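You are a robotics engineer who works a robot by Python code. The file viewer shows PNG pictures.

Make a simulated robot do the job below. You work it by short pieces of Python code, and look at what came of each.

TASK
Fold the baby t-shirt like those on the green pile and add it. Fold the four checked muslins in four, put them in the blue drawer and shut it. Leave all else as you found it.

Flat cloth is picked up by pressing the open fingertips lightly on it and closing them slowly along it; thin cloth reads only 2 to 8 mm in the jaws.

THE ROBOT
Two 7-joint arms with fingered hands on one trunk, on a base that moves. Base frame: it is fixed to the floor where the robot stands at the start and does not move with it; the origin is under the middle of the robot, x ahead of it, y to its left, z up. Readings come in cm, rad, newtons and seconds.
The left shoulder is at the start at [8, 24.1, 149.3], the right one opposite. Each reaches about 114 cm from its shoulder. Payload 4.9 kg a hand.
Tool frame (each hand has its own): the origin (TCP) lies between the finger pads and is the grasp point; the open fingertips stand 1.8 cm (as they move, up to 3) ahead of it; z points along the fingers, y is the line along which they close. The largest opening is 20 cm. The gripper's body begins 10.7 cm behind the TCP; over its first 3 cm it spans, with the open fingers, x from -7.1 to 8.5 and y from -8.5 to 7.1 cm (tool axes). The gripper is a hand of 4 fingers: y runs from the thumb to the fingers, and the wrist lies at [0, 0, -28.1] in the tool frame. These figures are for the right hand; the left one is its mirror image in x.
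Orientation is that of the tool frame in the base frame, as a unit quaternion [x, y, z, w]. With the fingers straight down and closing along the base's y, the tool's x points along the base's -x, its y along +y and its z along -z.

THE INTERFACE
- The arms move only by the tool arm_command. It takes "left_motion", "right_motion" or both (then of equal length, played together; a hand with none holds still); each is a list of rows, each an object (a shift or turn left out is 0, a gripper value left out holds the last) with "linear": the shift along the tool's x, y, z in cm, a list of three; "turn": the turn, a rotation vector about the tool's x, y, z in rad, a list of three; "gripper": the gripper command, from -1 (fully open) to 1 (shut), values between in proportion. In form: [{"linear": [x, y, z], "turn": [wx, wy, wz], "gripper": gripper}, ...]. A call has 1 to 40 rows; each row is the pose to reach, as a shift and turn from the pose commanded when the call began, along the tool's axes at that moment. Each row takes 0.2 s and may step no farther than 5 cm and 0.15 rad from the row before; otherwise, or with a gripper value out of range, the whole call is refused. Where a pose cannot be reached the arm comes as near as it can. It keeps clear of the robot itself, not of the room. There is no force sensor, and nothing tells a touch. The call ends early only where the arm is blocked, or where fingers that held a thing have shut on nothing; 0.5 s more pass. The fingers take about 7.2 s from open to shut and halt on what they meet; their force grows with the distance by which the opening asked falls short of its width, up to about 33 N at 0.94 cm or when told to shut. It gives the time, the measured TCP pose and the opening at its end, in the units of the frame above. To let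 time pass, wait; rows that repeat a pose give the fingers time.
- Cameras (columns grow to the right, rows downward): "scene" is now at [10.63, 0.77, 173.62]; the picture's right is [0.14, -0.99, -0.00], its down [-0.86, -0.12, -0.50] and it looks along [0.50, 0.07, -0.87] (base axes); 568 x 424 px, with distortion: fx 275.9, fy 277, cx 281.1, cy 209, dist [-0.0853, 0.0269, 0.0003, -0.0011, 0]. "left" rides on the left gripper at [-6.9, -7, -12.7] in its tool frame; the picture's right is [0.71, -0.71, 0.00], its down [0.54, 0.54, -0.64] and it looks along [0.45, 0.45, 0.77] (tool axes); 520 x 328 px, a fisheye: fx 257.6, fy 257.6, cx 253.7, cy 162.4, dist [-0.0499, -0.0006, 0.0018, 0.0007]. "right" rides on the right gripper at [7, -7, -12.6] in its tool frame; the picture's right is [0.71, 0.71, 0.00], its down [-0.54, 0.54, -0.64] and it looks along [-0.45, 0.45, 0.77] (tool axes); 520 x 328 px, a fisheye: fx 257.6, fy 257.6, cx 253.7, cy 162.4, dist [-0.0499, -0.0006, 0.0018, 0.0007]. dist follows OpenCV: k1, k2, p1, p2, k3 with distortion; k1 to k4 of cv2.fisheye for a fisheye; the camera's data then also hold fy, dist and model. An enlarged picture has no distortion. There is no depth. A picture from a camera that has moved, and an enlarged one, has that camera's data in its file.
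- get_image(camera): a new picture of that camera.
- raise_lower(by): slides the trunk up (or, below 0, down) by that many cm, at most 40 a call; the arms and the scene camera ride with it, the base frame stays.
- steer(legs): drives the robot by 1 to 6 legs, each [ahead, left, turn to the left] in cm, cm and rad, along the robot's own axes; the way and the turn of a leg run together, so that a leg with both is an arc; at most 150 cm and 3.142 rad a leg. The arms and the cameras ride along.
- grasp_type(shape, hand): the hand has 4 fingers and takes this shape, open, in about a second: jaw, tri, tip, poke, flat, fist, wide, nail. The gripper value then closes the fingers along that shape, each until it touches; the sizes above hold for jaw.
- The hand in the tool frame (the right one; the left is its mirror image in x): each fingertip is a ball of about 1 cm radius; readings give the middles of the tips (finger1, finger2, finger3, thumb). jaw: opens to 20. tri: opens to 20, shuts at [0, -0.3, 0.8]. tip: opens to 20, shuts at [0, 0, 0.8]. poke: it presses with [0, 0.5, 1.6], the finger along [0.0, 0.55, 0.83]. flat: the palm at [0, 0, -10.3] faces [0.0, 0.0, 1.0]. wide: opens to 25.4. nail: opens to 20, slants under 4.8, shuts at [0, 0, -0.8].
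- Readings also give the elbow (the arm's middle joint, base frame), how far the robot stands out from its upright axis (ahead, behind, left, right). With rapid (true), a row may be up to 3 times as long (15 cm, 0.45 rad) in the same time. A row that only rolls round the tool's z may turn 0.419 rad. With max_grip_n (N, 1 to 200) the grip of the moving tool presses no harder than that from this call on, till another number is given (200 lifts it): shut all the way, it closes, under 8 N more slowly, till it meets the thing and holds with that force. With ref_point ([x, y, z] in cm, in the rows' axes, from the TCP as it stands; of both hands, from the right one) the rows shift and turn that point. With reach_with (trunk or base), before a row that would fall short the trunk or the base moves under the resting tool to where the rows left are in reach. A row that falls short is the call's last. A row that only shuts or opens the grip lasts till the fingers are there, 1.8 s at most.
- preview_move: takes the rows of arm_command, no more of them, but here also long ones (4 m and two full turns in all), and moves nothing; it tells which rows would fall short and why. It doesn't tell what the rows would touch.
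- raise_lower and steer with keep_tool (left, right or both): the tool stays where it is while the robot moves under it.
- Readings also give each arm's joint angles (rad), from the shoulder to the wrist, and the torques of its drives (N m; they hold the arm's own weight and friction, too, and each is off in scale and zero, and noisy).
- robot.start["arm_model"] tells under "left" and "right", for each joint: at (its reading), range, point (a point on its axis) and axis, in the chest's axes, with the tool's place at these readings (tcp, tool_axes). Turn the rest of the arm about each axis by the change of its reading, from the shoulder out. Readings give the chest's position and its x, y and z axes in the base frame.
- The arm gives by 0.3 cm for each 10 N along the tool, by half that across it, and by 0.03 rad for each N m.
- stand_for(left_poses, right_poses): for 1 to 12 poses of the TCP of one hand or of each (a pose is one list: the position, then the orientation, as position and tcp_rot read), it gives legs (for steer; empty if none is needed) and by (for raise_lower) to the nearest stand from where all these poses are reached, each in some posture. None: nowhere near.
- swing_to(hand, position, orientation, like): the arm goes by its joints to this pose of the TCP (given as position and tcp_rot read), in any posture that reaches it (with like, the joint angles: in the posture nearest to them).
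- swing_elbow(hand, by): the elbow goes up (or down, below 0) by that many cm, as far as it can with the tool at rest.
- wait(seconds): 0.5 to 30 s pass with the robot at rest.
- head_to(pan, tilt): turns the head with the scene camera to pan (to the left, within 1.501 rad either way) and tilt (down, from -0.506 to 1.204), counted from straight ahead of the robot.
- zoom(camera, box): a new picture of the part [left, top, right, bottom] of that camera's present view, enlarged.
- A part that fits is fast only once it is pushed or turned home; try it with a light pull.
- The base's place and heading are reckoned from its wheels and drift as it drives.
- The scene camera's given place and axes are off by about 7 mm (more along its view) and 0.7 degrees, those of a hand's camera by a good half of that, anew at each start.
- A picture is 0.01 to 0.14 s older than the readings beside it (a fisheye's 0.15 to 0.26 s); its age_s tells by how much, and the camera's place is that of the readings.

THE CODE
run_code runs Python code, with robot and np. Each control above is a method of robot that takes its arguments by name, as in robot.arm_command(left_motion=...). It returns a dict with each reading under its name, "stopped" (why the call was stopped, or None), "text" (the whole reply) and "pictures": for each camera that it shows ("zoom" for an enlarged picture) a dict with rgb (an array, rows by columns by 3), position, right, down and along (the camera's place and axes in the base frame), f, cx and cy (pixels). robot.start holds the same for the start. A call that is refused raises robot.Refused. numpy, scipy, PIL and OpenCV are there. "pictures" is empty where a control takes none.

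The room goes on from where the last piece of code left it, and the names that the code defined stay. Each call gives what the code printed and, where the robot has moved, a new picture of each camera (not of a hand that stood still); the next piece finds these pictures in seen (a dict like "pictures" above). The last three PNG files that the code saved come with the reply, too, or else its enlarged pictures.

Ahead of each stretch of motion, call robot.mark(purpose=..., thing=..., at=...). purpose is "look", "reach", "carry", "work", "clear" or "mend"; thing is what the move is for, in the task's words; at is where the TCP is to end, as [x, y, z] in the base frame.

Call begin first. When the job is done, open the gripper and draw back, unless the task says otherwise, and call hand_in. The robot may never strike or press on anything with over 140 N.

Request:
begin()

```text
The code runs in /workdir/runs/start0.
clock: 0.0
left_position: [56.1, 30.03, 90.09]
left_tcp_rot: [0.0, 1.0, 0.001, -0.001]
left_width: 19.98
left_shape: jaw
left_fingertips: [[-11.07, 0.03, 0.77], [0.0, 11.06, 0.77], [11.0, -0.01, 0.77], [0.01, -11.07, 0.75]]
left_joint angles: [-1.038, 0.728, 1.714, 1.888, -0.726, -1.712, 0.721]
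left_joint torques: [-0.26, 19.25, -10.4, 9.67, -0.02, -0.16, 0.04]
left_elbow: [26.4, 0.9, 115.5]
right_position: [53.58, -23.97, 86.62]
right_tcp_rot: [0.0, 1.0, 0.001, 0.0]
right_width: 19.98
right_shape: jaw
right_fingertips: [[10.9, 0.04, 0.82], [-0.05, 10.89, 0.8], [-10.91, 0.0, 0.79], [-0.06, -11.01, 0.77]]
right_joint angles: [1.286, 0.616, -1.791, 1.901, 0.604, -1.716, -0.92]
right_joint torques: [-0.66, 12.11, 9.99, 9.9, 0.11, 0.13, 0.21]
right_elbow: [18.9, -47.0, 112.2]
trunk travel left (down, up): [-51.1, 32.9]
robot x, y, heading: [0.08, 0.29, 0.004]
stands out: [68.0, 30.0, 42.0, 56.0]
chest position: [0.51, -0.18, 149.26]
chest axes: [[1.0, 0.0, -0.0035], [0.0, 1.0, 0.0012], [0.0035, -0.0012, 1.0]]
head pan, tilt: [0.14, 1.044]
at 0 s; pictures: scene, right, left
```

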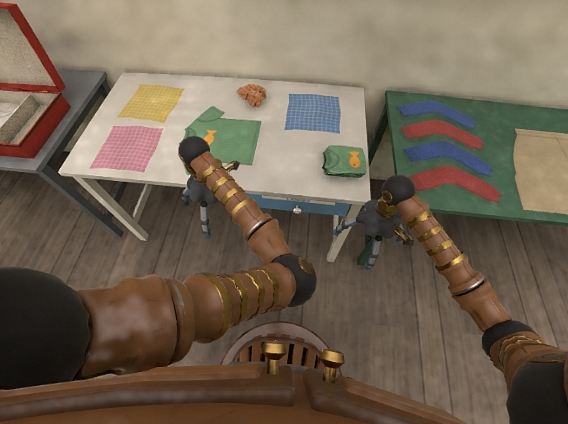

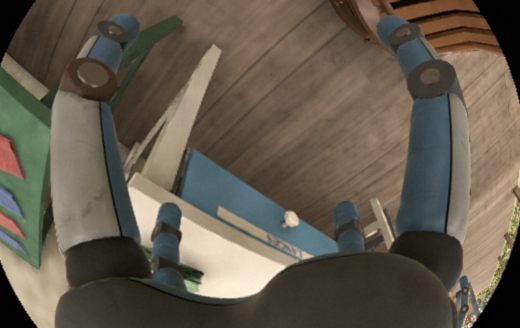

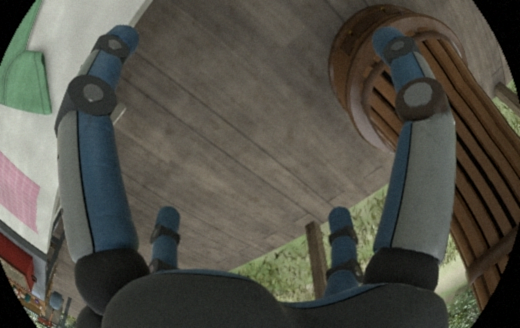

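```python
import cv2, json
from PIL import Image
print(robot.start.keys())
for k,v in robot.start['pictures']['scene'].items():
    if k!='rgb': print(k,v)
r=robot.zoom(camera='scene', box=[50,50,230,200])
r=robot.zoom(camera='scene', box=[160,60,380,230])
r=robot.zoom(camera='scene', box=[310,130,380,190])
print({k:v for k,v in r['pictures']['zoom'].items() if k!='rgb'}, r['pictures']['zoom']['rgb'].shape)
print(r['text'])
print(robot.start['arm_model'])
```

```text
dict_keys(['stopped', 'text', 'clock', 'left_position', 'left_tcp_rot', 'left_width', 'left_shape', 'left_fingertips', 'left_joint angles', 'left_joint torques', 'left_elbow', 'right_position', 'right_tcp_rot', 'right_width', 'right_shape', 'right_fingertips', 'right_joint angles', 'right_joint torques', 'right_elbow', 'trunk travel left (down, up)', 'robot x, y, heading', 'stands out', 'chest position', 'chest axes', 'head pan, tilt', 'pictures', 'arm_model'])
position [ 10.63   0.77 173.62]
right [ 0.1395 -0.9902 -0.0017]
down [-0.8571 -0.1199 -0.5009]
along [ 0.4958  0.0713 -0.8655]
f 275.9
cx 281.1
cy 209.0
fy 277.0
dist [-0.0853  0.0269  0.0003 -0.0011  0.    ]
model radial
age_s 0.033
{'position': array([ 10.63,   0.77, 173.62]), 'right': array([ 0.1395, -0.9902, -0.0017]), 'down': array([-0.8571, -0.1199, -0.5009]), 'along': array([ 0.4958,  0.0713, -0.8655]), 'f': 1899.9, 'cx': -162.9, 'cy': 551.7, 'age_s': 0.033} (421, 568, 3)
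6.89 times; it has an f, cx and cy of its own
{'left': {'at': [-1.03882, 0.72728, 1.71391, 1.88862, -0.72553, -1.71287, 0.72082], 'range': [[-1.8675, 1.8675], [-1.15192, 2.16421], [-2.56563, 2.56563], [0.03491, 2.56563], [-2.86234, 2.86234], [-2.00713, 2.00713], [-3.00197, 3.00197]], 'point': [[7.45, 24.29, 11.04], [7.48, 24.28, 0.01], [12.04, 16.58, -9.99], [25.99, 1.07, -33.7], [36.98, 9.41, -34.84], [55.31, 30.27, -30.77], [55.36, 30.27, -37.77]], 'axis': [[-0.0035, 0.0012, 1.0], [-0.8618, -0.5072, -0.0024], [-0.3398, 0.5738, 0.7452], [0.4957, -0.564, 0.6604], [-0.653, -0.7434, -0.1448], [0.7508, -0.6605, 0.0052], [-0.006, 0.001, 1.0]], 'slides': [False, False, False, False, False, False, False], 'tcp': [55.48, 30.25, -58.84], 'tool_axes': [[-1.0, 0.0007, -0.006], [0.0007, 1.0, -0.001], [0.006, -0.001, -1.0]]}, 'right': {'at': [1.28701, 0.61558, -1.79001, 1.90136, 0.60476, -1.71548, -0.92049], 'range': [[-1.8675, 1.8675], [-1.15192, 2.16421], [-2.56563, 2.56563], [0.03491, 2.56563], [-2.86234, 2.86234], [-2.00713, 2.00713], [-3.00197, 3.00197]], 'point': [[7.45, -23.9, 11.1], [7.48, -23.91, 0.07], [9.69, -31.36, -10.87], [18.51, -46.91, -36.89], [30.74, -40.57, -38.29], [52.81, -23.73, -34.13], [52.85, -23.74, -41.13]], 'axis': [[0.0035, -0.0012, -1.0], [-0.96, -0.28, -0.003], [0.1645, -0.5554, -0.8152], [0.4298, -0.7035, 0.566], [0.7863, 0.5998, 0.1483], [0.6059, -0.7955, 0.0046], [0.0061, -0.0011, -1.0]], 'slides': [False, False, False, False, False, False, False], 'tcp': [52.98, -23.76, -62.2], 'tool_axes': [[-1.0, -0.0006, -0.0061], [-0.0006, 1.0, -0.0011], [0.0061, -0.0011, -1.0]]}}
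at 0 s; pictures: 002_zoom.png, 003_zoom.png, 004_zoom.png
```

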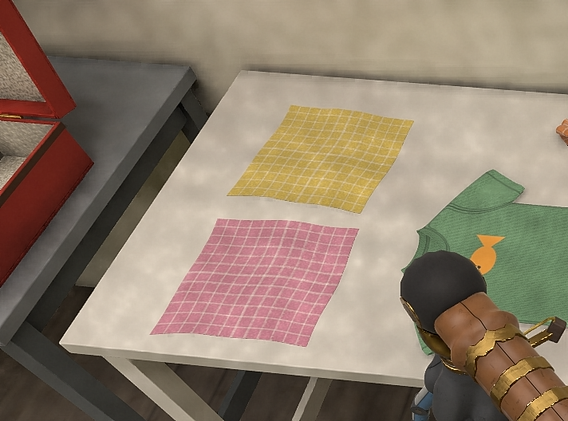

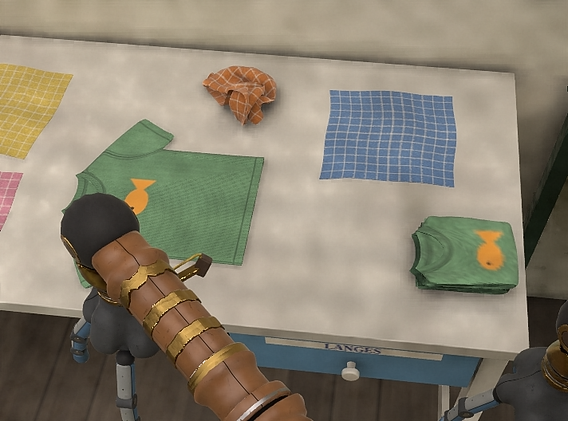

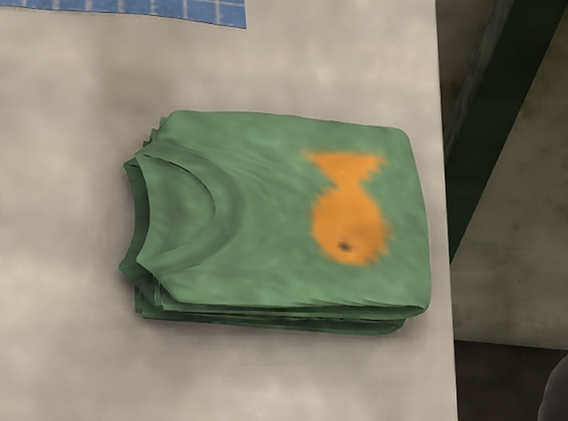

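```python
r=robot.zoom(camera='scene', box=[175,95,275,175])
r=robot.zoom(camera='scene', box=[220,72,285,117])
r=robot.zoom(camera='scene', box=[235,170,375,270])
```

```text
at 0 s; pictures: 005_zoom.png, 006_zoom.png, 007_zoom.png
```

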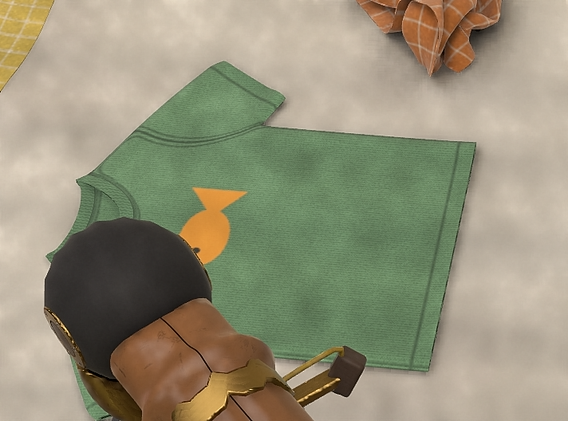

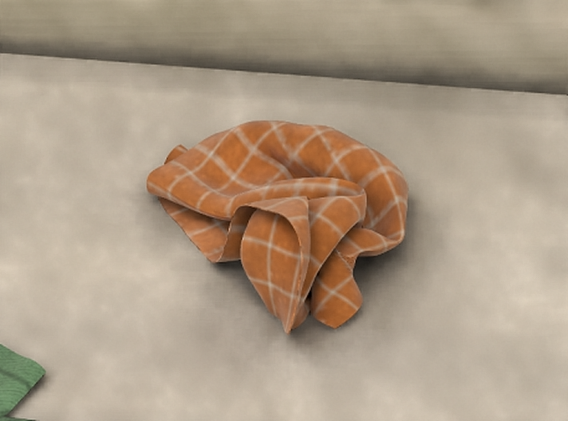

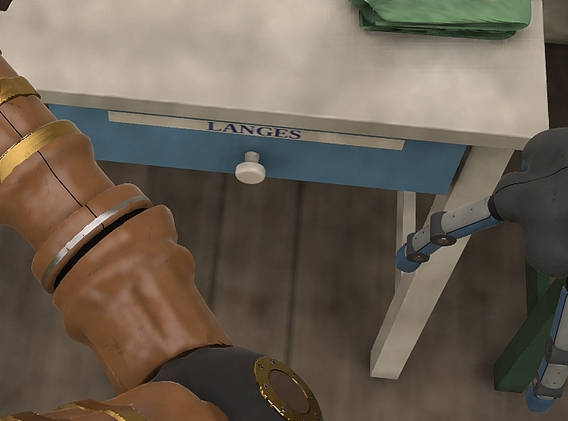

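```python
from scipy.spatial.transform import Rotation as Rot
def ray(p,u,v):
    f=p['f']; fy=p.get('fy',f)
    K=np.array([[f,0,p['cx']],[0,fy,p['cy']],[0,0,1.]])
    pt=np.array([[[u,v]]],float)
    if 'dist' in p and p.get('model')=='radial':
        x,y=cv2.undistortPointsIter(pt,K,np.array(p['dist'],float),None,None,(3,50,1e-9))[0,0] if hasattr(cv2,'undistortPointsIter') else cv2.undistortPoints(pt,K,np.array(p['dist'],float))[0,0]
        d=np.array([x,y,1.])
    elif 'dist' in p:
        xd=(u-p['cx'])/f; yd=(v-p['cy'])/fy; td=np.hypot(xd,yd); k=p['dist']; t=td
        for _ in range(30):
            t=td/(1+k[0]*t**2+k[1]*t**4+k[2]*t**6+k[3]*t**8)
        s=np.sin(t)/max(td,1e-9); d=np.array([xd*s,yd*s,np.cos(t)])
    else:
        d=np.array([(u-p['cx'])/f,(v-p['cy'])/fy,1.])
    w=d[0]*np.array(p['right'])+d[1]*np.array(p['down'])+d[2]*np.array(p['along'])
    return np.array(p['position'],float), w/np.linalg.norm(w)
def onz(p,u,v,z):
    o,d=ray(p,u,v); return o+d*(z-o[2])/d[2]
def tri(*obs):
    A=np.zeros((3,3)); b=np.zeros(3); rs=[]
    for p,u,v in obs:
        o,d=ray(p,u,v); M=np.eye(3)-np.outer(d,d); A+=M; b+=M@o; rs.append((o,M))
    x=np.linalg.solve(A,b); return x,[round(float(np.linalg.norm(M@(x-o))),2) for o,M in rs]
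def proj(p,X):
    X=np.atleast_2d(np.array(X,float))-np.array(p['position'])
    c=np.stack([X@np.array(p['right']),X@np.array(p['down']),X@np.array(p['along'])],-1)
    f=p['f']; fy=p.get('fy',f)
    if 'dist' in p and p.get('model')=='radial':
        k=p['dist']; x=c[:,0]/c[:,2]; y=c[:,1]/c[:,2]; r2=x*x+y*y
        g=1+k[0]*r2+k[1]*r2**2+k[4]*r2**3
        xd=x*g+2*k[2]*x*y+k[3]*(r2+2*x*x); yd=y*g+k[2]*(r2+2*y*y)+2*k[3]*x*y
    elif 'dist' in p:
        k=p['dist']; r=np.hypot(c[:,0],c[:,1]); t=np.arctan2(r,c[:,2])
        td=t*(1+k[0]*t**2+k[1]*t**4+k[2]*t**6+k[3]*t**8); xd=c[:,0]/r*td; yd=c[:,1]/r*td
    else:
        xd=c[:,0]/c[:,2]; yd=c[:,1]/c[:,2]
    return np.stack([xd*f+p['cx'],yd*fy+p['cy']],-1)
def Z(cam,box):
    return robot.zoom(camera=cam,box=[int(b) for b in box])['pictures']['zoom']
np.set_printoptions(precision=2,suppress=True,linewidth=160)
S0=robot.start['pictures']
print({k:v for k,v in S0['right'].items() if k!='rgb'})
zs=Z('scene',[280,165,380,240])
zr=Z('right',[110,135,330,275])
zl=Z('left',[0,20,160,280])
```

```text
{'position': array([ 46.49, -30.96,  99.17]), 'right': array([-0.71,  0.71,  0.  ]), 'down': array([0.54, 0.54, 0.64]), 'along': array([ 0.45,  0.45, -0.77]), 'f': 257.6, 'cx': 253.7, 'cy': 162.4, 'fy': 257.6, 'dist': array([-0.05, -0.  ,  0.  ,  0.  ]), 'model': 'fisheye', 'age_s': 0.207}
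at 0 s; pictures: 008_zoom.png, 009_zoom.png, 010_zoom.png
```

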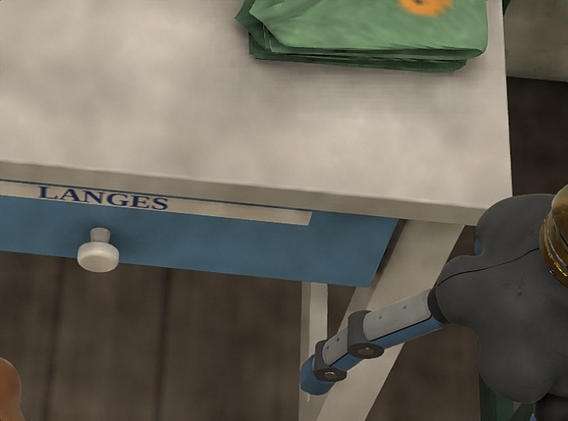

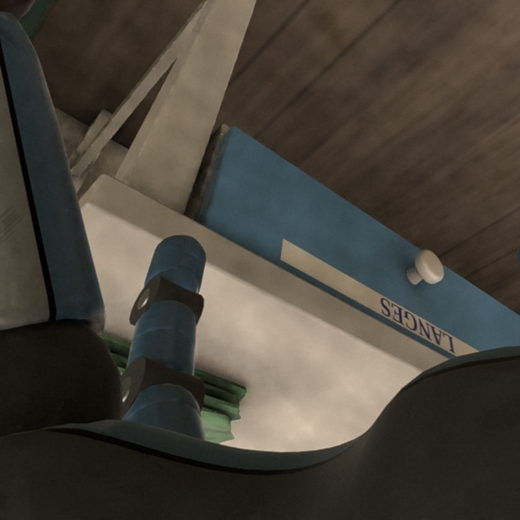

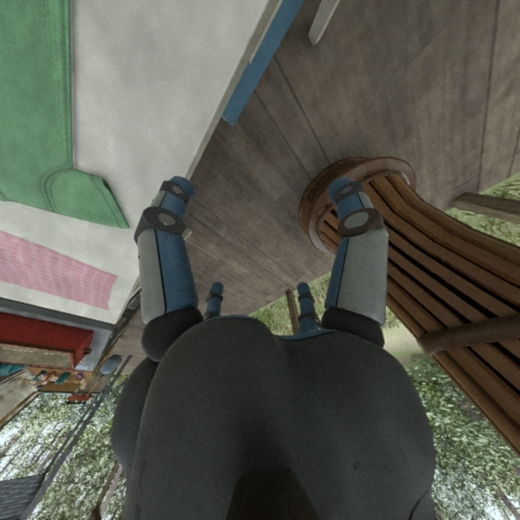

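```python
print('knob',tri((zs,98,259),(zr,430,265)))
print('label br',tri((zs,309,225),(zr,283,239)))
print('label tr',tri((zs,312,212),(zr,280,260)))
print('drawer br',tri((zs,370,287),(zr,233,127)))
zA=Z('scene',[50,50,230,200]); zB=Z('scene',[160,60,380,230])
print('pink corner',tri((zA,307,347),(zl,117,275)), tri((zA,150,334),(zl,108,309)))
print('table corner',tri((zA,60,342),(zl,114,323)))
for z in (72,75,78):
    print(z,onz(zB,528,347,z),onz(zB,515,72,z),onz(zA,60,342,z),onz(zA,241,70,z), onz(zr,88,202,z), onz(zl,114,323,z))
```

```text
knob (array([69.71,  2.34, 69.13]), [0.61, 0.61])
label br (array([ 72.62, -13.16,  73.28]), [0.54, 0.54])
label tr (array([ 72.68, -13.08,  75.2 ]), [0.46, 0.46])
drawer br (array([ 73.14, -19.64,  64.16]), [0.51, 0.51])
pink corner (array([74.24, 70.36, 79.09]), [0.4, 0.4]) (array([73.42, 97.27, 78.92]), [0.32, 0.32])
table corner (array([ 69.66, 110.78,  79.15]), [0.33, 0.33])
72 [ 79.03 -28.91  72.  ] [157.16 -27.57  72.  ] [ 74.55 119.41  72.  ] [153.8  122.19  72.  ] [ 80.43 -25.68  72.  ] [ 71.24 136.3   72.  ]
75 [ 77.01 -28.04  75.  ] [152.83 -26.74  75.  ] [ 72.66 115.9   75.  ] [149.57 118.61  75.  ] [ 76.69 -26.27  75.  ] [ 70.45 125.26  75.  ]
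78 [ 74.99 -27.16  78.  ] [148.51 -25.9   78.  ] [ 70.77 112.4   78.  ] [145.35 115.02  78.  ] [ 72.94 -26.85  78.  ] [ 69.65 114.22  78.  ]
at 0 s; pictures: 011_zoom.png, 012_zoom.png
```

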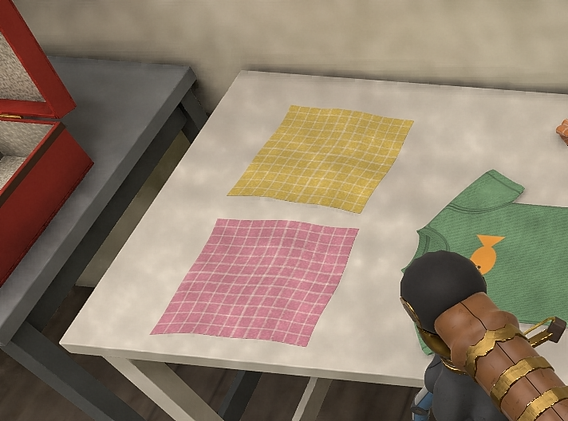

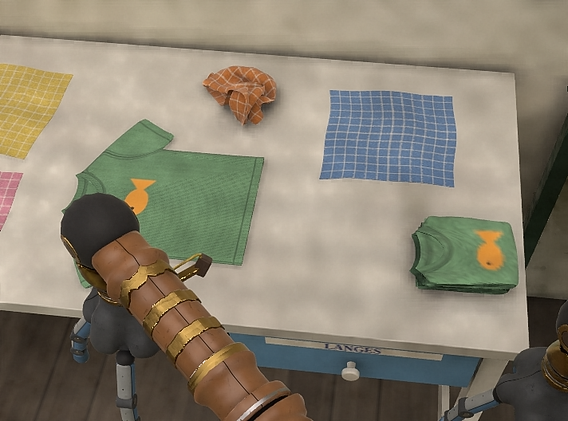

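```python
from PIL import ImageDraw
ZT=78.7
def topview(pics,x0,x1,y0,y1,z=None,s=8,name='top.png',grid=10,marks=()):
    # image: right = -y, up = +x
    if z is None: z=ZT
    if not isinstance(pics,(list,tuple)): pics=[pics]
    W=int((y1-y0)*s); H=int((x1-x0)*s)
    yy,xx=np.meshgrid(y1-(np.arange(W)+.5)/s, x1-(np.arange(H)+.5)/s)
    P=np.stack([xx.ravel(),yy.ravel(),np.full(xx.size,z)],-1)
    out=np.zeros((H,W,3),np.uint8)
    for p in pics:
        uv=proj(p,P).reshape(H,W,2).astype(np.float32)
        h,w=p['rgb'].shape[:2]
        front=(((P-np.array(p['position']))@np.array(p['along']))>0).reshape(H,W)
        m=(uv[...,0]>=0)&(uv[...,0]<=w-1)&(uv[...,1]>=0)&(uv[...,1]<=h-1)&front
        im=cv2.remap(np.ascontiguousarray(p['rgb']).astype(np.uint8),uv[...,0],uv[...,1],cv2.INTER_CUBIC)
        out[m]=im[m]
    raw=out.copy()
    im=Image.fromarray(out); d=ImageDraw.Draw(im,'RGBA')
    if grid:
        for x in np.arange(np.ceil(x0/grid)*grid,x1,grid):
            v=(x1-x)*s; d.line([(0,v),(W,v)],fill=(0,0,0,50)); d.text((2,v-11),'%g'%x,fill=(255,0,0,255))
        for y in np.arange(np.ceil(y0/grid)*grid,y1,grid):
            u=(y1-y)*s; d.line([(u,0),(u,H)],fill=(0,0,0,50)); d.text((u+2,2),'%g'%y,fill=(255,0,0,255))
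    for m in marks:
        u=(y1-m[1])*s; v=(x1-m[0])*s; d.ellipse([u-3,v-3,u+3,v+3],outline=(255,0,0,255))
    if name: im.save(name)
    return raw
def zoomat(cam,pic,x0,x1,y0,y1,z=None):
    if z is None: z=ZT
    uv=proj(pic,[[x0,y0,z],[x0,y1,z],[x1,y0,z],[x1,y1,z]])
    h,w=pic['rgb'].shape[:2]
    return Z(cam,[max(0,uv[:,0].min()),max(0,uv[:,1].min()),min(w,uv[:,0].max()),min(h,uv[:,1].max())])
tiles=[S0['scene']]
for (ya,yb) in [(60,116),(15,70),(-32,25)]:
    for (xa,xb) in [(66,110),(105,150)]:
        tiles.append(zoomat('scene',S0['scene'],xa,xb,ya,yb))
_=topview(tiles,60,155,-35,120,s=8,name='top.png')
```

```text
at 0 s; pictures: top.png
```

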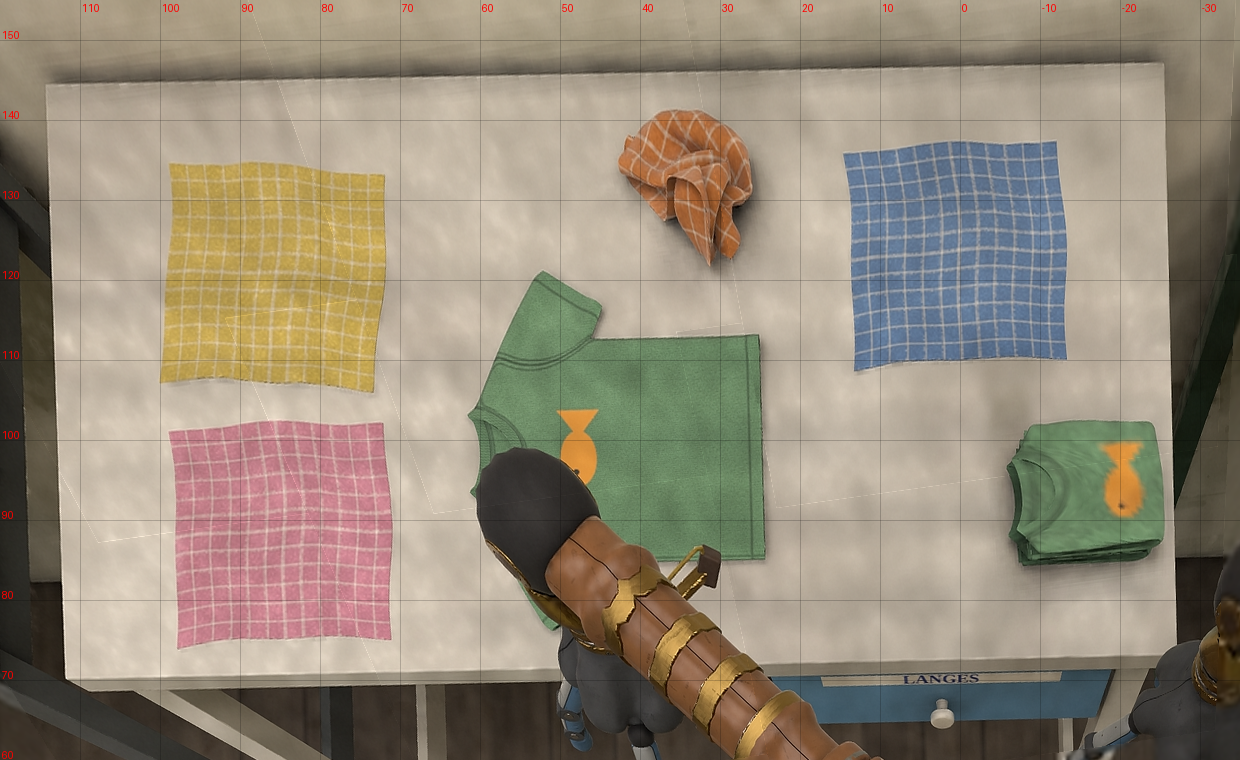

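```python
import time
def axisdist(p,u,v):
    o,d=ray(p,u,v); t=-(o[:2]@d[:2])/(d[:2]@d[:2]); q=o+t*d; return q, np.hypot(*q[:2])
for uv in [(400,178),(430,205),(470,235),(519,255),(420,345),(470,430),(500,490),(300,205),(410,165)]:
    print(uv,axisdist(zl,*uv))
for z in (0,10,20,30): print(z,onz(S0['scene'],280,322,z),onz(S0['scene'],222,364,z))
zl2=Z('left',[320,0,520,328])
zp=Z('scene',[315,138,372,182])
Image.fromarray(zp['rgb']).resize((1136,int(zp['rgb'].shape[0]*2)),Image.LANCZOS).point(lambda v:min(255,int(255*(v/255)**0.7))).save('p.png')
Image.fromarray(zl2['rgb']).save('l.png')
```

```text
(400, 178) (array([ 13.43, -16.77,  37.36]), np.float64(21.486312662829363))
(430, 205) (array([  8.21, -12.64,  54.76]), np.float64(15.067235369947255))
(470, 235) (array([ 5.27, -9.41, 69.88]), np.float64(10.784890067673153))
(519, 255) (array([ 5.04, -9.11, 79.3 ]), np.float64(10.414395369505097))
(420, 345) (array([-1.08, 19.46, 91.51]), np.float64(19.488729543001565))
(470, 430) (array([ -0.09,  22.77, 106.43]), np.float64(22.772281047512546))
(500, 490) (array([  0.73,  24.83, 112.72]), np.float64(24.844421108413904))
(300, 205) (array([ -1.08,  19.44, -49.19]), np.float64(19.472309196511603))
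(410, 165) (array([ 17.74, -19.1 ,  39.63]), np.float64(26.072032452472154))
0 [33.43  4.9   0.  ] [ 6.41 33.89  0.  ]
10 [32.12  4.67 10.  ] [ 6.65 31.99 10.  ]
20 [30.8   4.43 20.  ] [ 6.9  30.08 20.  ]
30 [29.49  4.19 30.  ] [ 7.14 28.17 30.  ]
at 0 s; pictures: p.png, l.png
```

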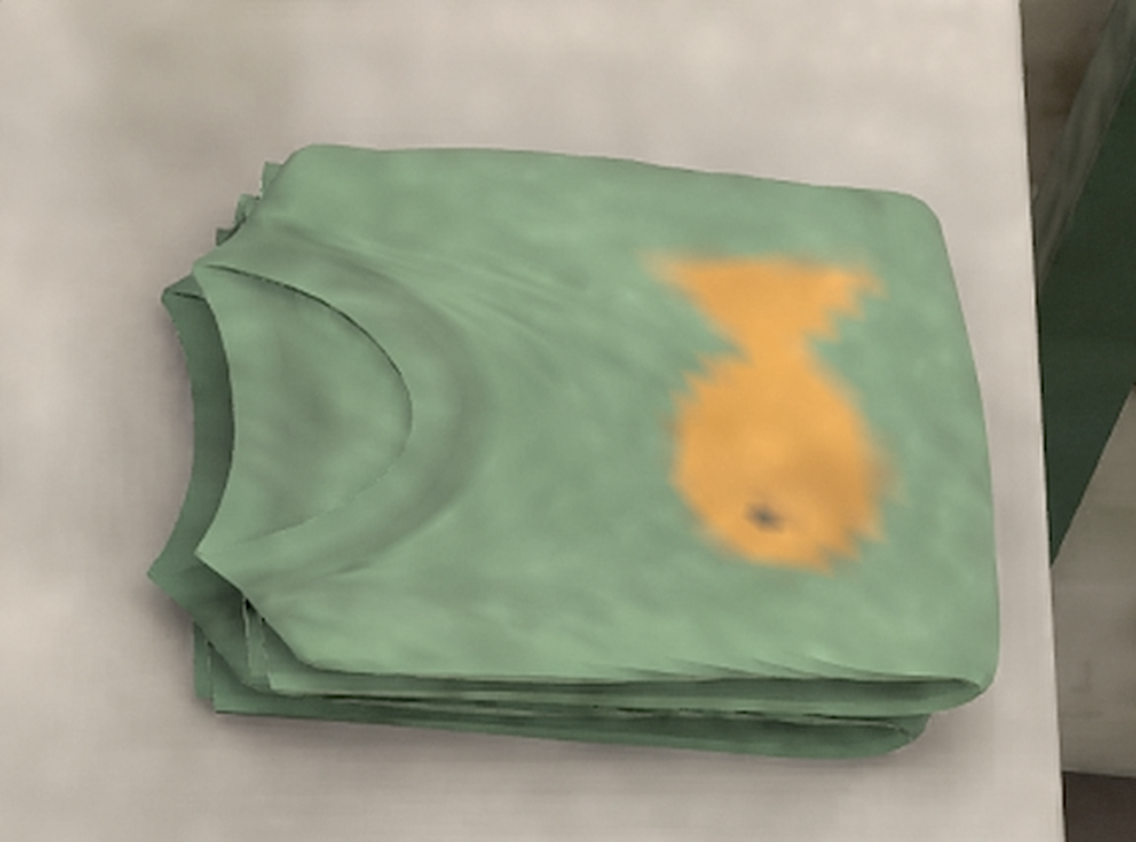

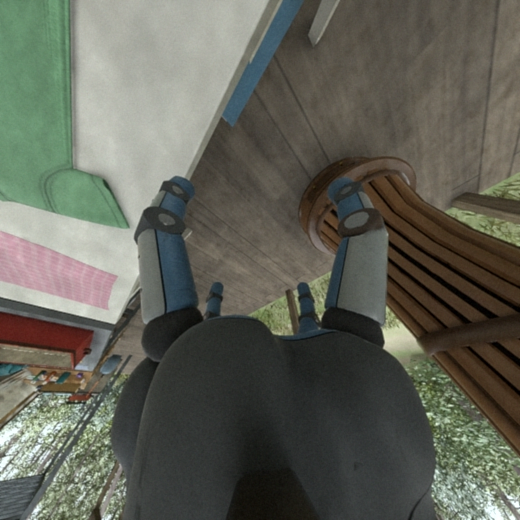

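```python
from scipy.optimize import least_squares
from scipy.spatial.transform import Slerp
AM=robot.start['arm_model']
ST=dict(robot.start)
def upd(r):
    for k,v in r.items():
        if k not in('pictures','text'): ST[k]=v
    return r
def fk(h,q,chest=None,axes=None):
    m=AM[h]; R=np.eye(3); t=np.zeros(3); pts=[]
    for i in range(7):
        p=np.array(m['point'][i]); a=np.array(m['axis'][i]); a=a/np.linalg.norm(a)
        pts.append(R@p+t)
        Ri=Rot.from_rotvec(a*(q[i]-m['at'][i])).as_matrix()
        t=R@(p-Ri@p)+t; R=R@Ri
    tcp=R@np.array(m['tcp'])+t; Rt=R@np.array(m['tool_axes']).T
    c=np.array(ST['chest position'] if chest is None else chest); A=np.array(ST['chest axes'] if axes is None else axes).T
    return A@tcp+c, A@Rt, np.array([A@p+c for p in pts])
def ik(h,pos,R,q0,chest=None,axes=None,w=0.3):
    lo,hi=np.array(AM[h]['range']).T
    def f(q):
        p,Rt,_=fk(h,q,chest,axes)
        return np.r_[p-pos,30*Rot.from_matrix(Rt@R.T).as_rotvec(),w*(q-q0)]
    s=least_squares(f,np.clip(q0,lo+.02,hi-.02),bounds=(lo+.01,hi-.01))
    return s.x,np.linalg.norm(s.fun[:6])
def down(yaw=0,tilt=0,roll=0):
    # fingers down; yaw (deg) about base z from 'closing along +y'; tilt about tool y; roll about tool x
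    R0=np.array([[-1,0,0],[0,1,0],[0,0,-1.]])
    return Rot.from_euler('z',yaw,degrees=True).as_matrix()@R0@Rot.from_euler('y',tilt,degrees=True).as_matrix()@Rot.from_euler('x',roll,degrees=True).as_matrix()
def quat(R): return [float(v) for v in Rot.from_matrix(R).as_quat()]
def meas(h): return np.array(ST[h+'_position'],float), Rot.from_quat(ST[h+'_tcp_rot']).as_matrix()
for h in('left','right'): print(fk(h,np.array(ST[h+'_joint angles']))[0],ST[h+'_position'])
qR=np.array(ST['right_joint angles']); qL=np.array(ST['left_joint angles'])
for q0 in ([-1.286,0.616,1.791,1.9,-0.6,-1.716,0.92],[0.2,0.6,1.0,1.9,-0.6,-1.7,0.9],[1.286,-0.616,-1.79,1.9,0.6,-1.716,-0.9],[0.8,0.6,-1.79,1.9,0.6,-1.7,-0.9],[1.286,0.616,-1.79,1.9,0.6,-1.716,-0.9]):
    q,e=ik('left',np.array([55,38,100.]),down(90),np.array(q0))
    print(q,round(e,2),fk('left',q)[2][3])
print(ik('right',np.array([48,-22,100.]),down(-90),qR))
```

```text
[55.81 30.15 90.25] [56.1, 30.03, 90.09]
[ 53.24 -23.85  86.81] [53.58, -23.97, 86.62]
[-0.79  0.98  1.68  2.   -0.99 -1.73  1.94] 0.0 [ 36.91   0.89 123.92]
[-0.8   0.86  1.6   2.   -0.9  -1.83  2.02] 0.01 [ 34.6    2.79 120.02]
[ 1.37  0.79 -1.55  2.    0.85 -1.88 -2.64] 0.01 [ 18.33  54.55 117.92]
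[ 1.34  1.12 -1.77  2.    1.08 -1.6  -2.44] 0.01 [ 21.14  61.96 129.  ]
[ 1.34  1.09 -1.75  2.    1.06 -1.62 -2.45] 0.01 [ 20.79  61.49 127.94]
(array([ 1.28,  0.67, -1.71,  2.23,  0.74, -2.  ,  0.83]), np.float64(0.012596352405784257))
at 0 s; pictures: none, as the robot has not moved
```

```python
CMD={}
GR={'left':-1.0,'right':-1.0}
def sync(*hs):
    for h in (hs or ('left','right')): CMD[h]=meas(h)
sync()
def g_of(w): return float(np.clip(1-w/10.,-1,1))
def mkrows(h,path):
    p0,R0=CMD[h]; rows=[]
    for it in path:
        p,R=it[0],it[1]
        row={'linear':[float(v) for v in R0.T@(np.array(p)-p0)],'turn':[float(v) for v in Rot.from_matrix(R0.T@R).as_rotvec()]}
        if len(it)>2 and it[2] is not None: row['gripper']=g_of(it[2])
        rows.append(row)
    return rows
def show():
    for h in('left','right'):
        p,R=meas(h); e=p-CMD[h][0]
        print(h,'pos',p,'err',e,'w',ST[h+'_width'],'q',np.array(ST[h+'_joint angles']),'elb',ST[h+'_elbow'])
LOG=[]
def play(left=None,right=None,quiet=False,**kw):
    paths={h:p for h,p in(('left',left),('right',right)) if p is not None}
    n=max(len(p) for p in paths.values())
    for h in paths: paths[h]=list(paths[h])+[paths[h][-1]]*(n-len(paths[h]))
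    for i in range(0,n,40):
        a={h+'_motion':mkrows(h,p[i:i+40]) for h,p in paths.items()}
        r=upd(robot.arm_command(**a,**kw)); LOG.append({k:v for k,v in r.items() if k!='pictures'})
        if r['stopped']:
            print('STOPPED',r['stopped']); print(r['text']); sync(*paths.keys()); return r
        for h,p in paths.items():
            it=p[i:i+40][-1]; CMD[h]=(np.array(it[0],float),np.array(it[1]))
        bad=[h for h in paths if np.linalg.norm(meas(h)[0]-CMD[h][0])>1.0]
        if bad:
            print('SHORT',bad); print(r['text']); show(); sync(*bad); return r
    if not quiet: show()
    return r
def prev(left=None,right=None):
    a={h+'_motion':mkrows(h,p[:40]) for h,p in(('left',left),('right',right)) if p is not None}
    r=robot.preview_move(**a); print(r['text'][:900]); return r
def ease(t): return t*t*(3-2*t)
def slerp(Ra,Rb,t): return Ra@Rot.from_rotvec(t*Rot.from_matrix(Ra.T@Rb).as_rotvec()).as_matrix()
def line(a,b,n,w=None,e=True):
    ts=np.arange(1,n+1)/n
    if e: ts=0.5*ts+0.5*ease(ts)
    return [(np.array(a[0])*(1-t)+np.array(b[0])*t,slerp(a[1],b[1],t),w) for t in ts]
def tips(h):
    p,R=meas(h); return p+np.array(ST[h+'_fingertips'])@R.T

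robot.mark(purpose='reach',thing='baby t-shirt',at=[50,32,102])
try:
    r=upd(robot.swing_to(hand='left',position=[50,32,102],orientation=quat(down(-90)),like=[1.3,0.9,-1.65,2.1,0.9,-1.8,0.5]))
    print(r['text'])
except robot.Refused as e: print('refused',e)
sync()
```

```text
clock: 11.9
left_position: [50.02, 31.96, 102.01]
left_tcp_rot: [0.706, 0.708, 0.0, 0.001]
left_width: 19.98
left_shape: jaw
left_fingertips: [[-11.07, 0.03, 0.77], [0.0, 11.06, 0.77], [11.0, -0.01, 0.77], [0.01, -11.07, 0.75]]
left_joint angles: [1.344, 1.114, -1.813, 2.204, 1.061, -1.655, 0.895]
left_joint torques: [0.0, 23.38, 11.87, 6.33, -0.07, -0.19, 0.1]
left_elbow: [20.8, 61.9, 128.7]
right_position: [53.57, -23.83, 86.67]
right_tcp_rot: [0.0, 1.0, 0.0, -0.001]
right_width: 19.98
right_shape: jaw
right_fingertips: [[10.9, 0.04, 0.82], [-0.05, 10.89, 0.8], [-10.91, 0.0, 0.79], [-0.06, -11.01, 0.77]]
right_joint angles: [1.286, 0.616, -1.789, 1.901, 0.607, -1.716, -0.922]
right_joint torques: [-0.28, 12.4, 9.53, 9.78, 0.1, 0.11, 0.18]
right_elbow: [18.9, -47.0, 112.2]
trunk travel left (down, up): [-51.1, 32.9]
robot x, y, heading: [0.08, 0.29, 0.004]
stands out: [66.0, 30.0, 71.0, 56.0]
chest position: [0.47, 0.09, 149.26]
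chest axes: [[1.0, 0.0, -0.0032], [0.0, 1.0, -0.0006], [0.0032, 0.0006, 1.0]]
head pan, tilt: [0.14, 1.044]
at 12 s; pictures: scene, left
```

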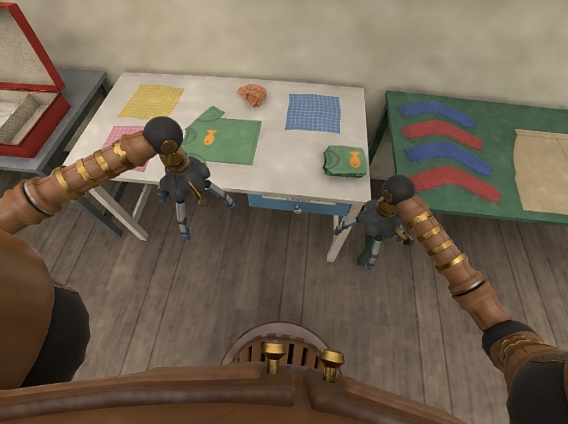

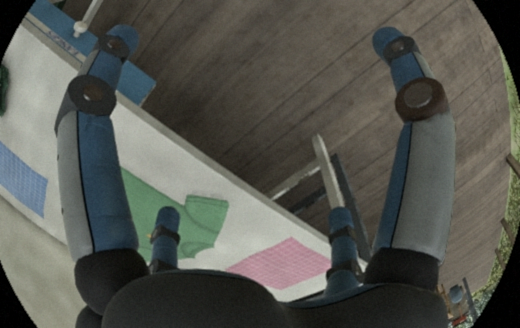

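```python
def annot(p,pts,name,scale=2,gamma=0.7):
    im=Image.fromarray(p['rgb']).resize((p['rgb'].shape[1]*scale,p['rgb'].shape[0]*scale),Image.LANCZOS).point(lambda v:int(255*(v/255)**gamma))
    d=ImageDraw.Draw(im)
    for X in np.atleast_2d(pts) if len(pts) else []:
        u,v=(proj(p,X)[0]+.5)*scale-.5; rr=p['f']/((X-p['position'])@p['along'])*scale
        d.ellipse([u-rr,v-rr,u+rr,v+rr],outline=(255,0,0)); d.point([u,v],fill=(255,0,0))
    im.save(name)
a1=Z('scene',[150,170,250,245]); annot(a1,tips('left'),'a1.png'); T1=tips('left')
a2=Z('scene',[325,200,425,275]); annot(a2,tips('right'),'a2.png'); T2=tips('right')
annot(seen['left'],tips('left'),'a3.png')
L1=seen['left']; S1=seen['scene']
print(T1,T2, proj(a1,T1),proj(a2,T2))
```

```text
[[ 50.08  20.89 101.26]
 [ 61.08  31.99 101.26]
 [ 49.98  42.96 101.22]
 [ 38.95  31.94 101.24]] [[ 42.67 -23.79  85.87]
 [ 53.62 -12.94  85.87]
 [ 64.48 -23.83  85.86]
 [ 53.63 -34.84  85.9 ]] [[481.73 219.17]
 [338.84  36.16]
 [ 94.05 173.2 ]
 [224.35 378.14]] [[245.82 376.63]
 [ 70.34 188.38]
 [239.64  62.86]
 [420.3  232.32]]
at 12 s; pictures: a1.png, a2.png, a3.png
```

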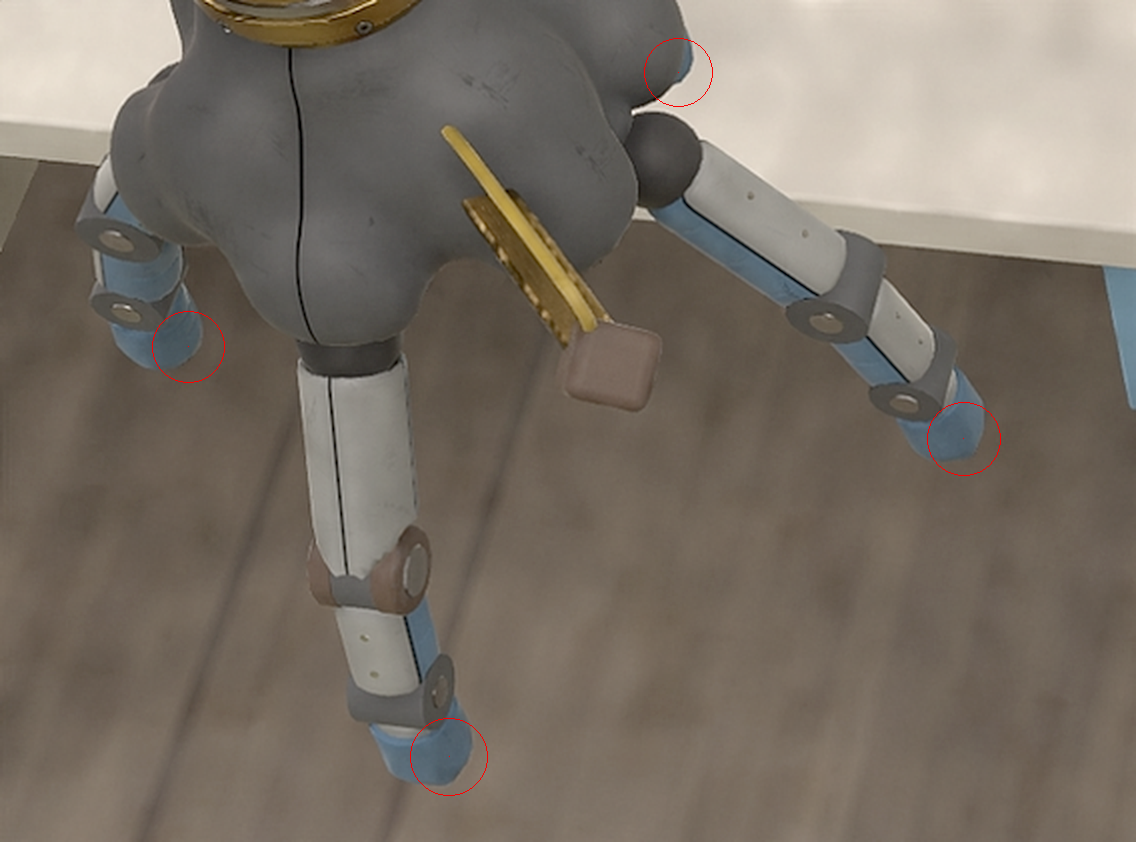

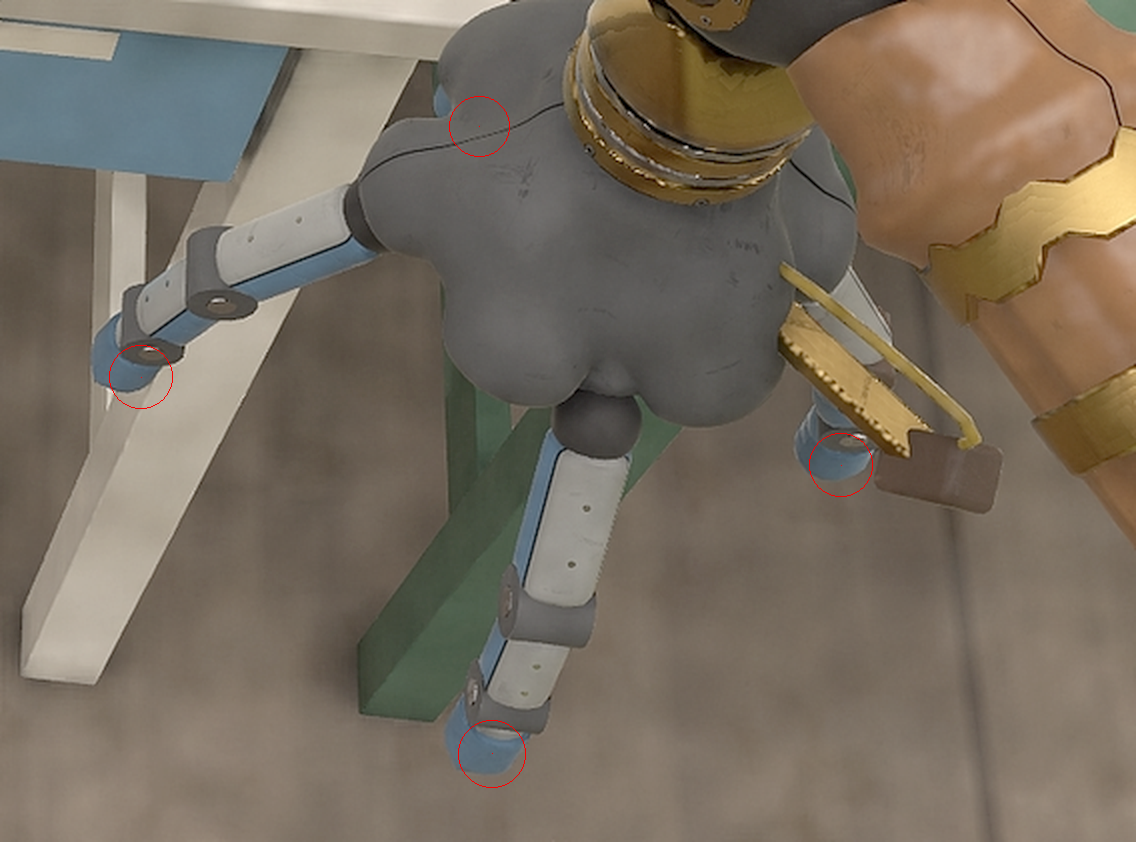

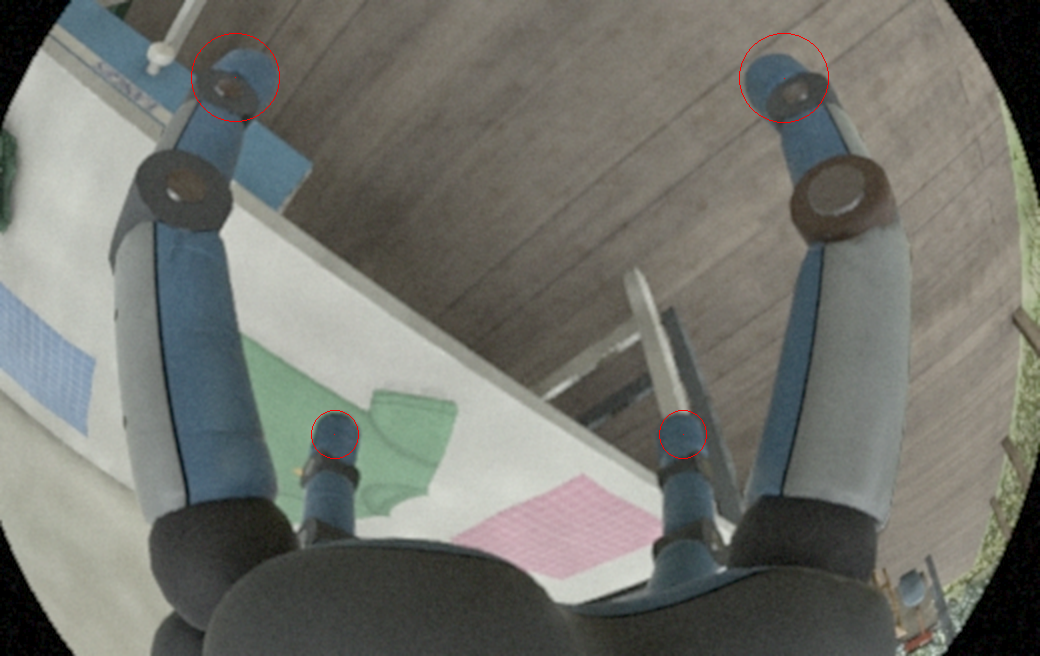

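```python
zl3=Z('left',[130,160,350,300])
robot.mark(purpose='reach',thing='baby t-shirt',at=[62,-15,102])
upd(robot.grasp_type(shape='tip',hand='left')); r=upd(robot.grasp_type(shape='tip',hand='right'))
print(ST['left_fingertips'],ST['right_fingertips'],ST['left_width'])
sync()
pr=line(CMD['right'],(np.array([62,-15,102.]),down(90)),28,w=5.0)
pl=[(CMD['left'][0],CMD['left'][1],5.0)]*28
prev(left=pl,right=pr)
```

```text
[[-14.59, -0.02, -1.29], [0.0, 11.06, 0.77], [14.7, 0.02, -1.34], [0.01, -11.07, 0.75]] [[14.39, -0.03, -1.07], [-0.05, 10.89, 0.8], [-14.4, 0.0, -1.09], [-0.06, -11.01, 0.77]] 19.94
every row is in reach
left fingertips at the last pose, as now bent (base frame): [[50.0, 17.4, 103.3], [61.0, 32.0, 101.2], [50.0, 46.6, 103.3], [39.0, 32.0, 101.2]]
right fingertips at the last pose, as now bent (base frame): [[61.9, -29.5, 103.2], [51.0, -15.1, 101.2], [61.9, -0.7, 103.2], [72.9, -15.1, 101.3]]
at 14 s; pictures: scene, 025_zoom.png
```

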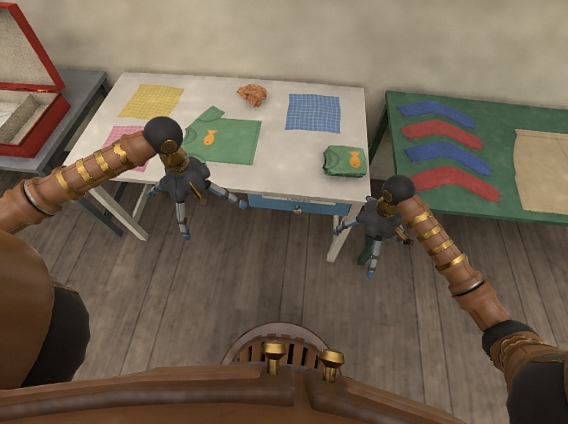

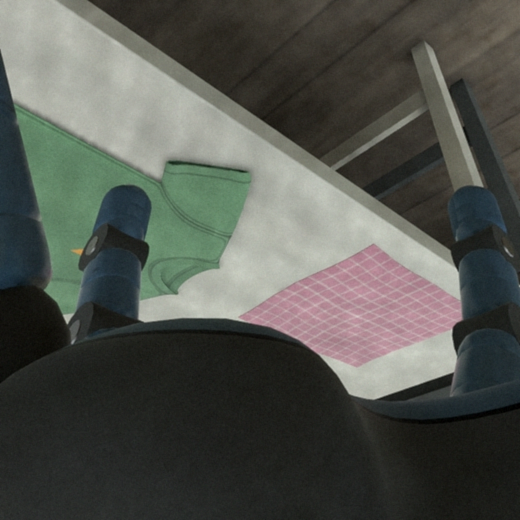

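```python
t0=time.time()
play(left=pl,right=pr)
print(ST['left_fingertips'],ST['right_fingertips'])
R1=robot.get_image(camera='right')['pictures']['right']
robot.mark(purpose='reach',thing='baby t-shirt',at=[88,72,102])
r=upd(robot.steer(legs=[[38,40,0]])); print(r['text'])
r=upd(robot.head_to(pan=0.0,tilt=1.0))
sync(); print(time.time()-t0)
```

```text
left pos [ 50.03  31.98 102.  ] err [ 0.01  0.01 -0.01] w 5.07 q [ 1.35  1.11 -1.81  2.21  1.06 -1.66  0.9 ] elb [20.8, 61.9, 128.7]
right pos [ 61.84 -15.05 102.06] err [-0.16 -0.05  0.06] w 5.14 q [ 0.81  1.06 -1.61  1.89  1.07 -1.69 -2.08] elb [38.0, -49.4, 127.4]
[[-14.59, -0.02, -1.29], [0.03, 3.51, 0.78], [14.7, 0.02, -1.34], [0.03, -3.47, 0.81]] [[14.57, 0.01, -1.24], [0.03, 3.38, 0.88], [-14.56, 0.01, -1.32], [0.0, -3.54, 0.78]]
clock: 24.0
left_position: [88.1, 71.54, 101.96]
left_tcp_rot: [0.707, 0.707, -0.001, 0.002]
left_width: 5.07
left_shape: tip
left_fingertips: [[-14.59, -0.02, -1.29], [0.03, 3.51, 0.78], [14.7, 0.02, -1.34], [0.03, -3.47, 0.81]]
left_joint angles: [1.346, 1.114, -1.813, 2.206, 1.061, -1.655, 0.897]
left_joint torques: [0.42, 23.09, 11.71, 6.67, -0.03, -0.19, 0.08]
left_elbow: [58.9, 101.5, 128.7]
right_position: [99.8, 24.52, 102.04]
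right_tcp_rot: [0.707, -0.707, 0.002, -0.001]
right_width: 5.14
right_shape: tip
right_fingertips: [[14.57, 0.01, -1.24], [0.03, 3.38, 0.88], [-14.56, 0.01, -1.32], [0.0, -3.54, 0.78]]
right_joint angles: [0.805, 1.065, -1.611, 1.888, 1.07, -1.686, -2.08]
right_joint torques: [0.32, 23.2, 15.0, 5.85, -0.01, 0.14, 0.2]
right_elbow: [75.9, -9.8, 127.4]
trunk travel left (down, up): [-51.1, 32.9]
robot x, y, heading: [37.89, 39.65, 0.001]
stands out: [71.0, 30.0, 71.0, 58.0]
chest position: [38.59, 39.8, 149.25]
chest axes: [[1.0, -0.0022, -0.0043], [0.0022, 1.0, -0.0012], [0.0043, 0.0011, 1.0]]
head pan, tilt: [0.14, 1.044]
8.826804637908936
at 25 s; pictures: scene, right, left
```

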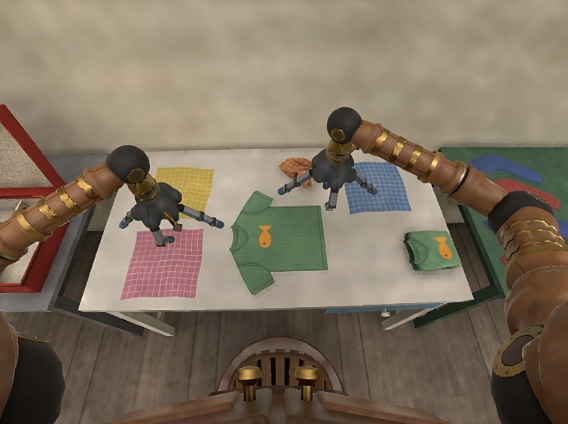

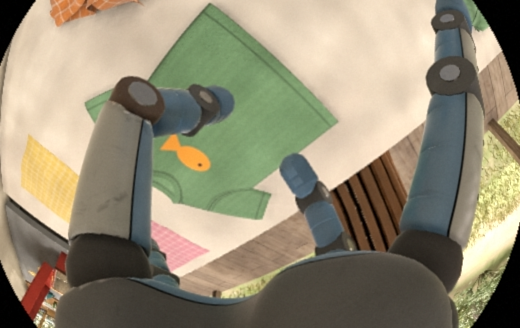

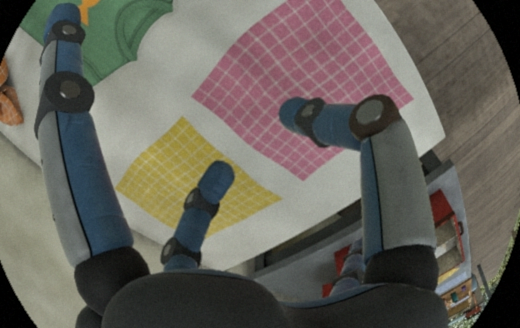

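```python
S2=seen['scene']; L2=seen['left']; R2=seen['right']
sT=[S2,zoomat('scene',S2,68,140,60,115),zoomat('scene',S2,68,125,-30,25),zoomat('scene',S2,70,125,20,66)]
lT=[L2,Z('left',[180,0,460,190]),Z('left',[100,100,300,250]),Z('left',[20,0,180,110])]
rT=[R2,Z('right',[70,0,350,230])]
_=topview(sT,65,150,-32,118,s=8,name='t1.png')
_=topview(lT,65,150,15,118,s=8,name='t2.png')
_=topview(rT,65,150,-10,105,s=8,name='t3.png')
```

```text
at 25 s; pictures: t1.png, t2.png, t3.png
```

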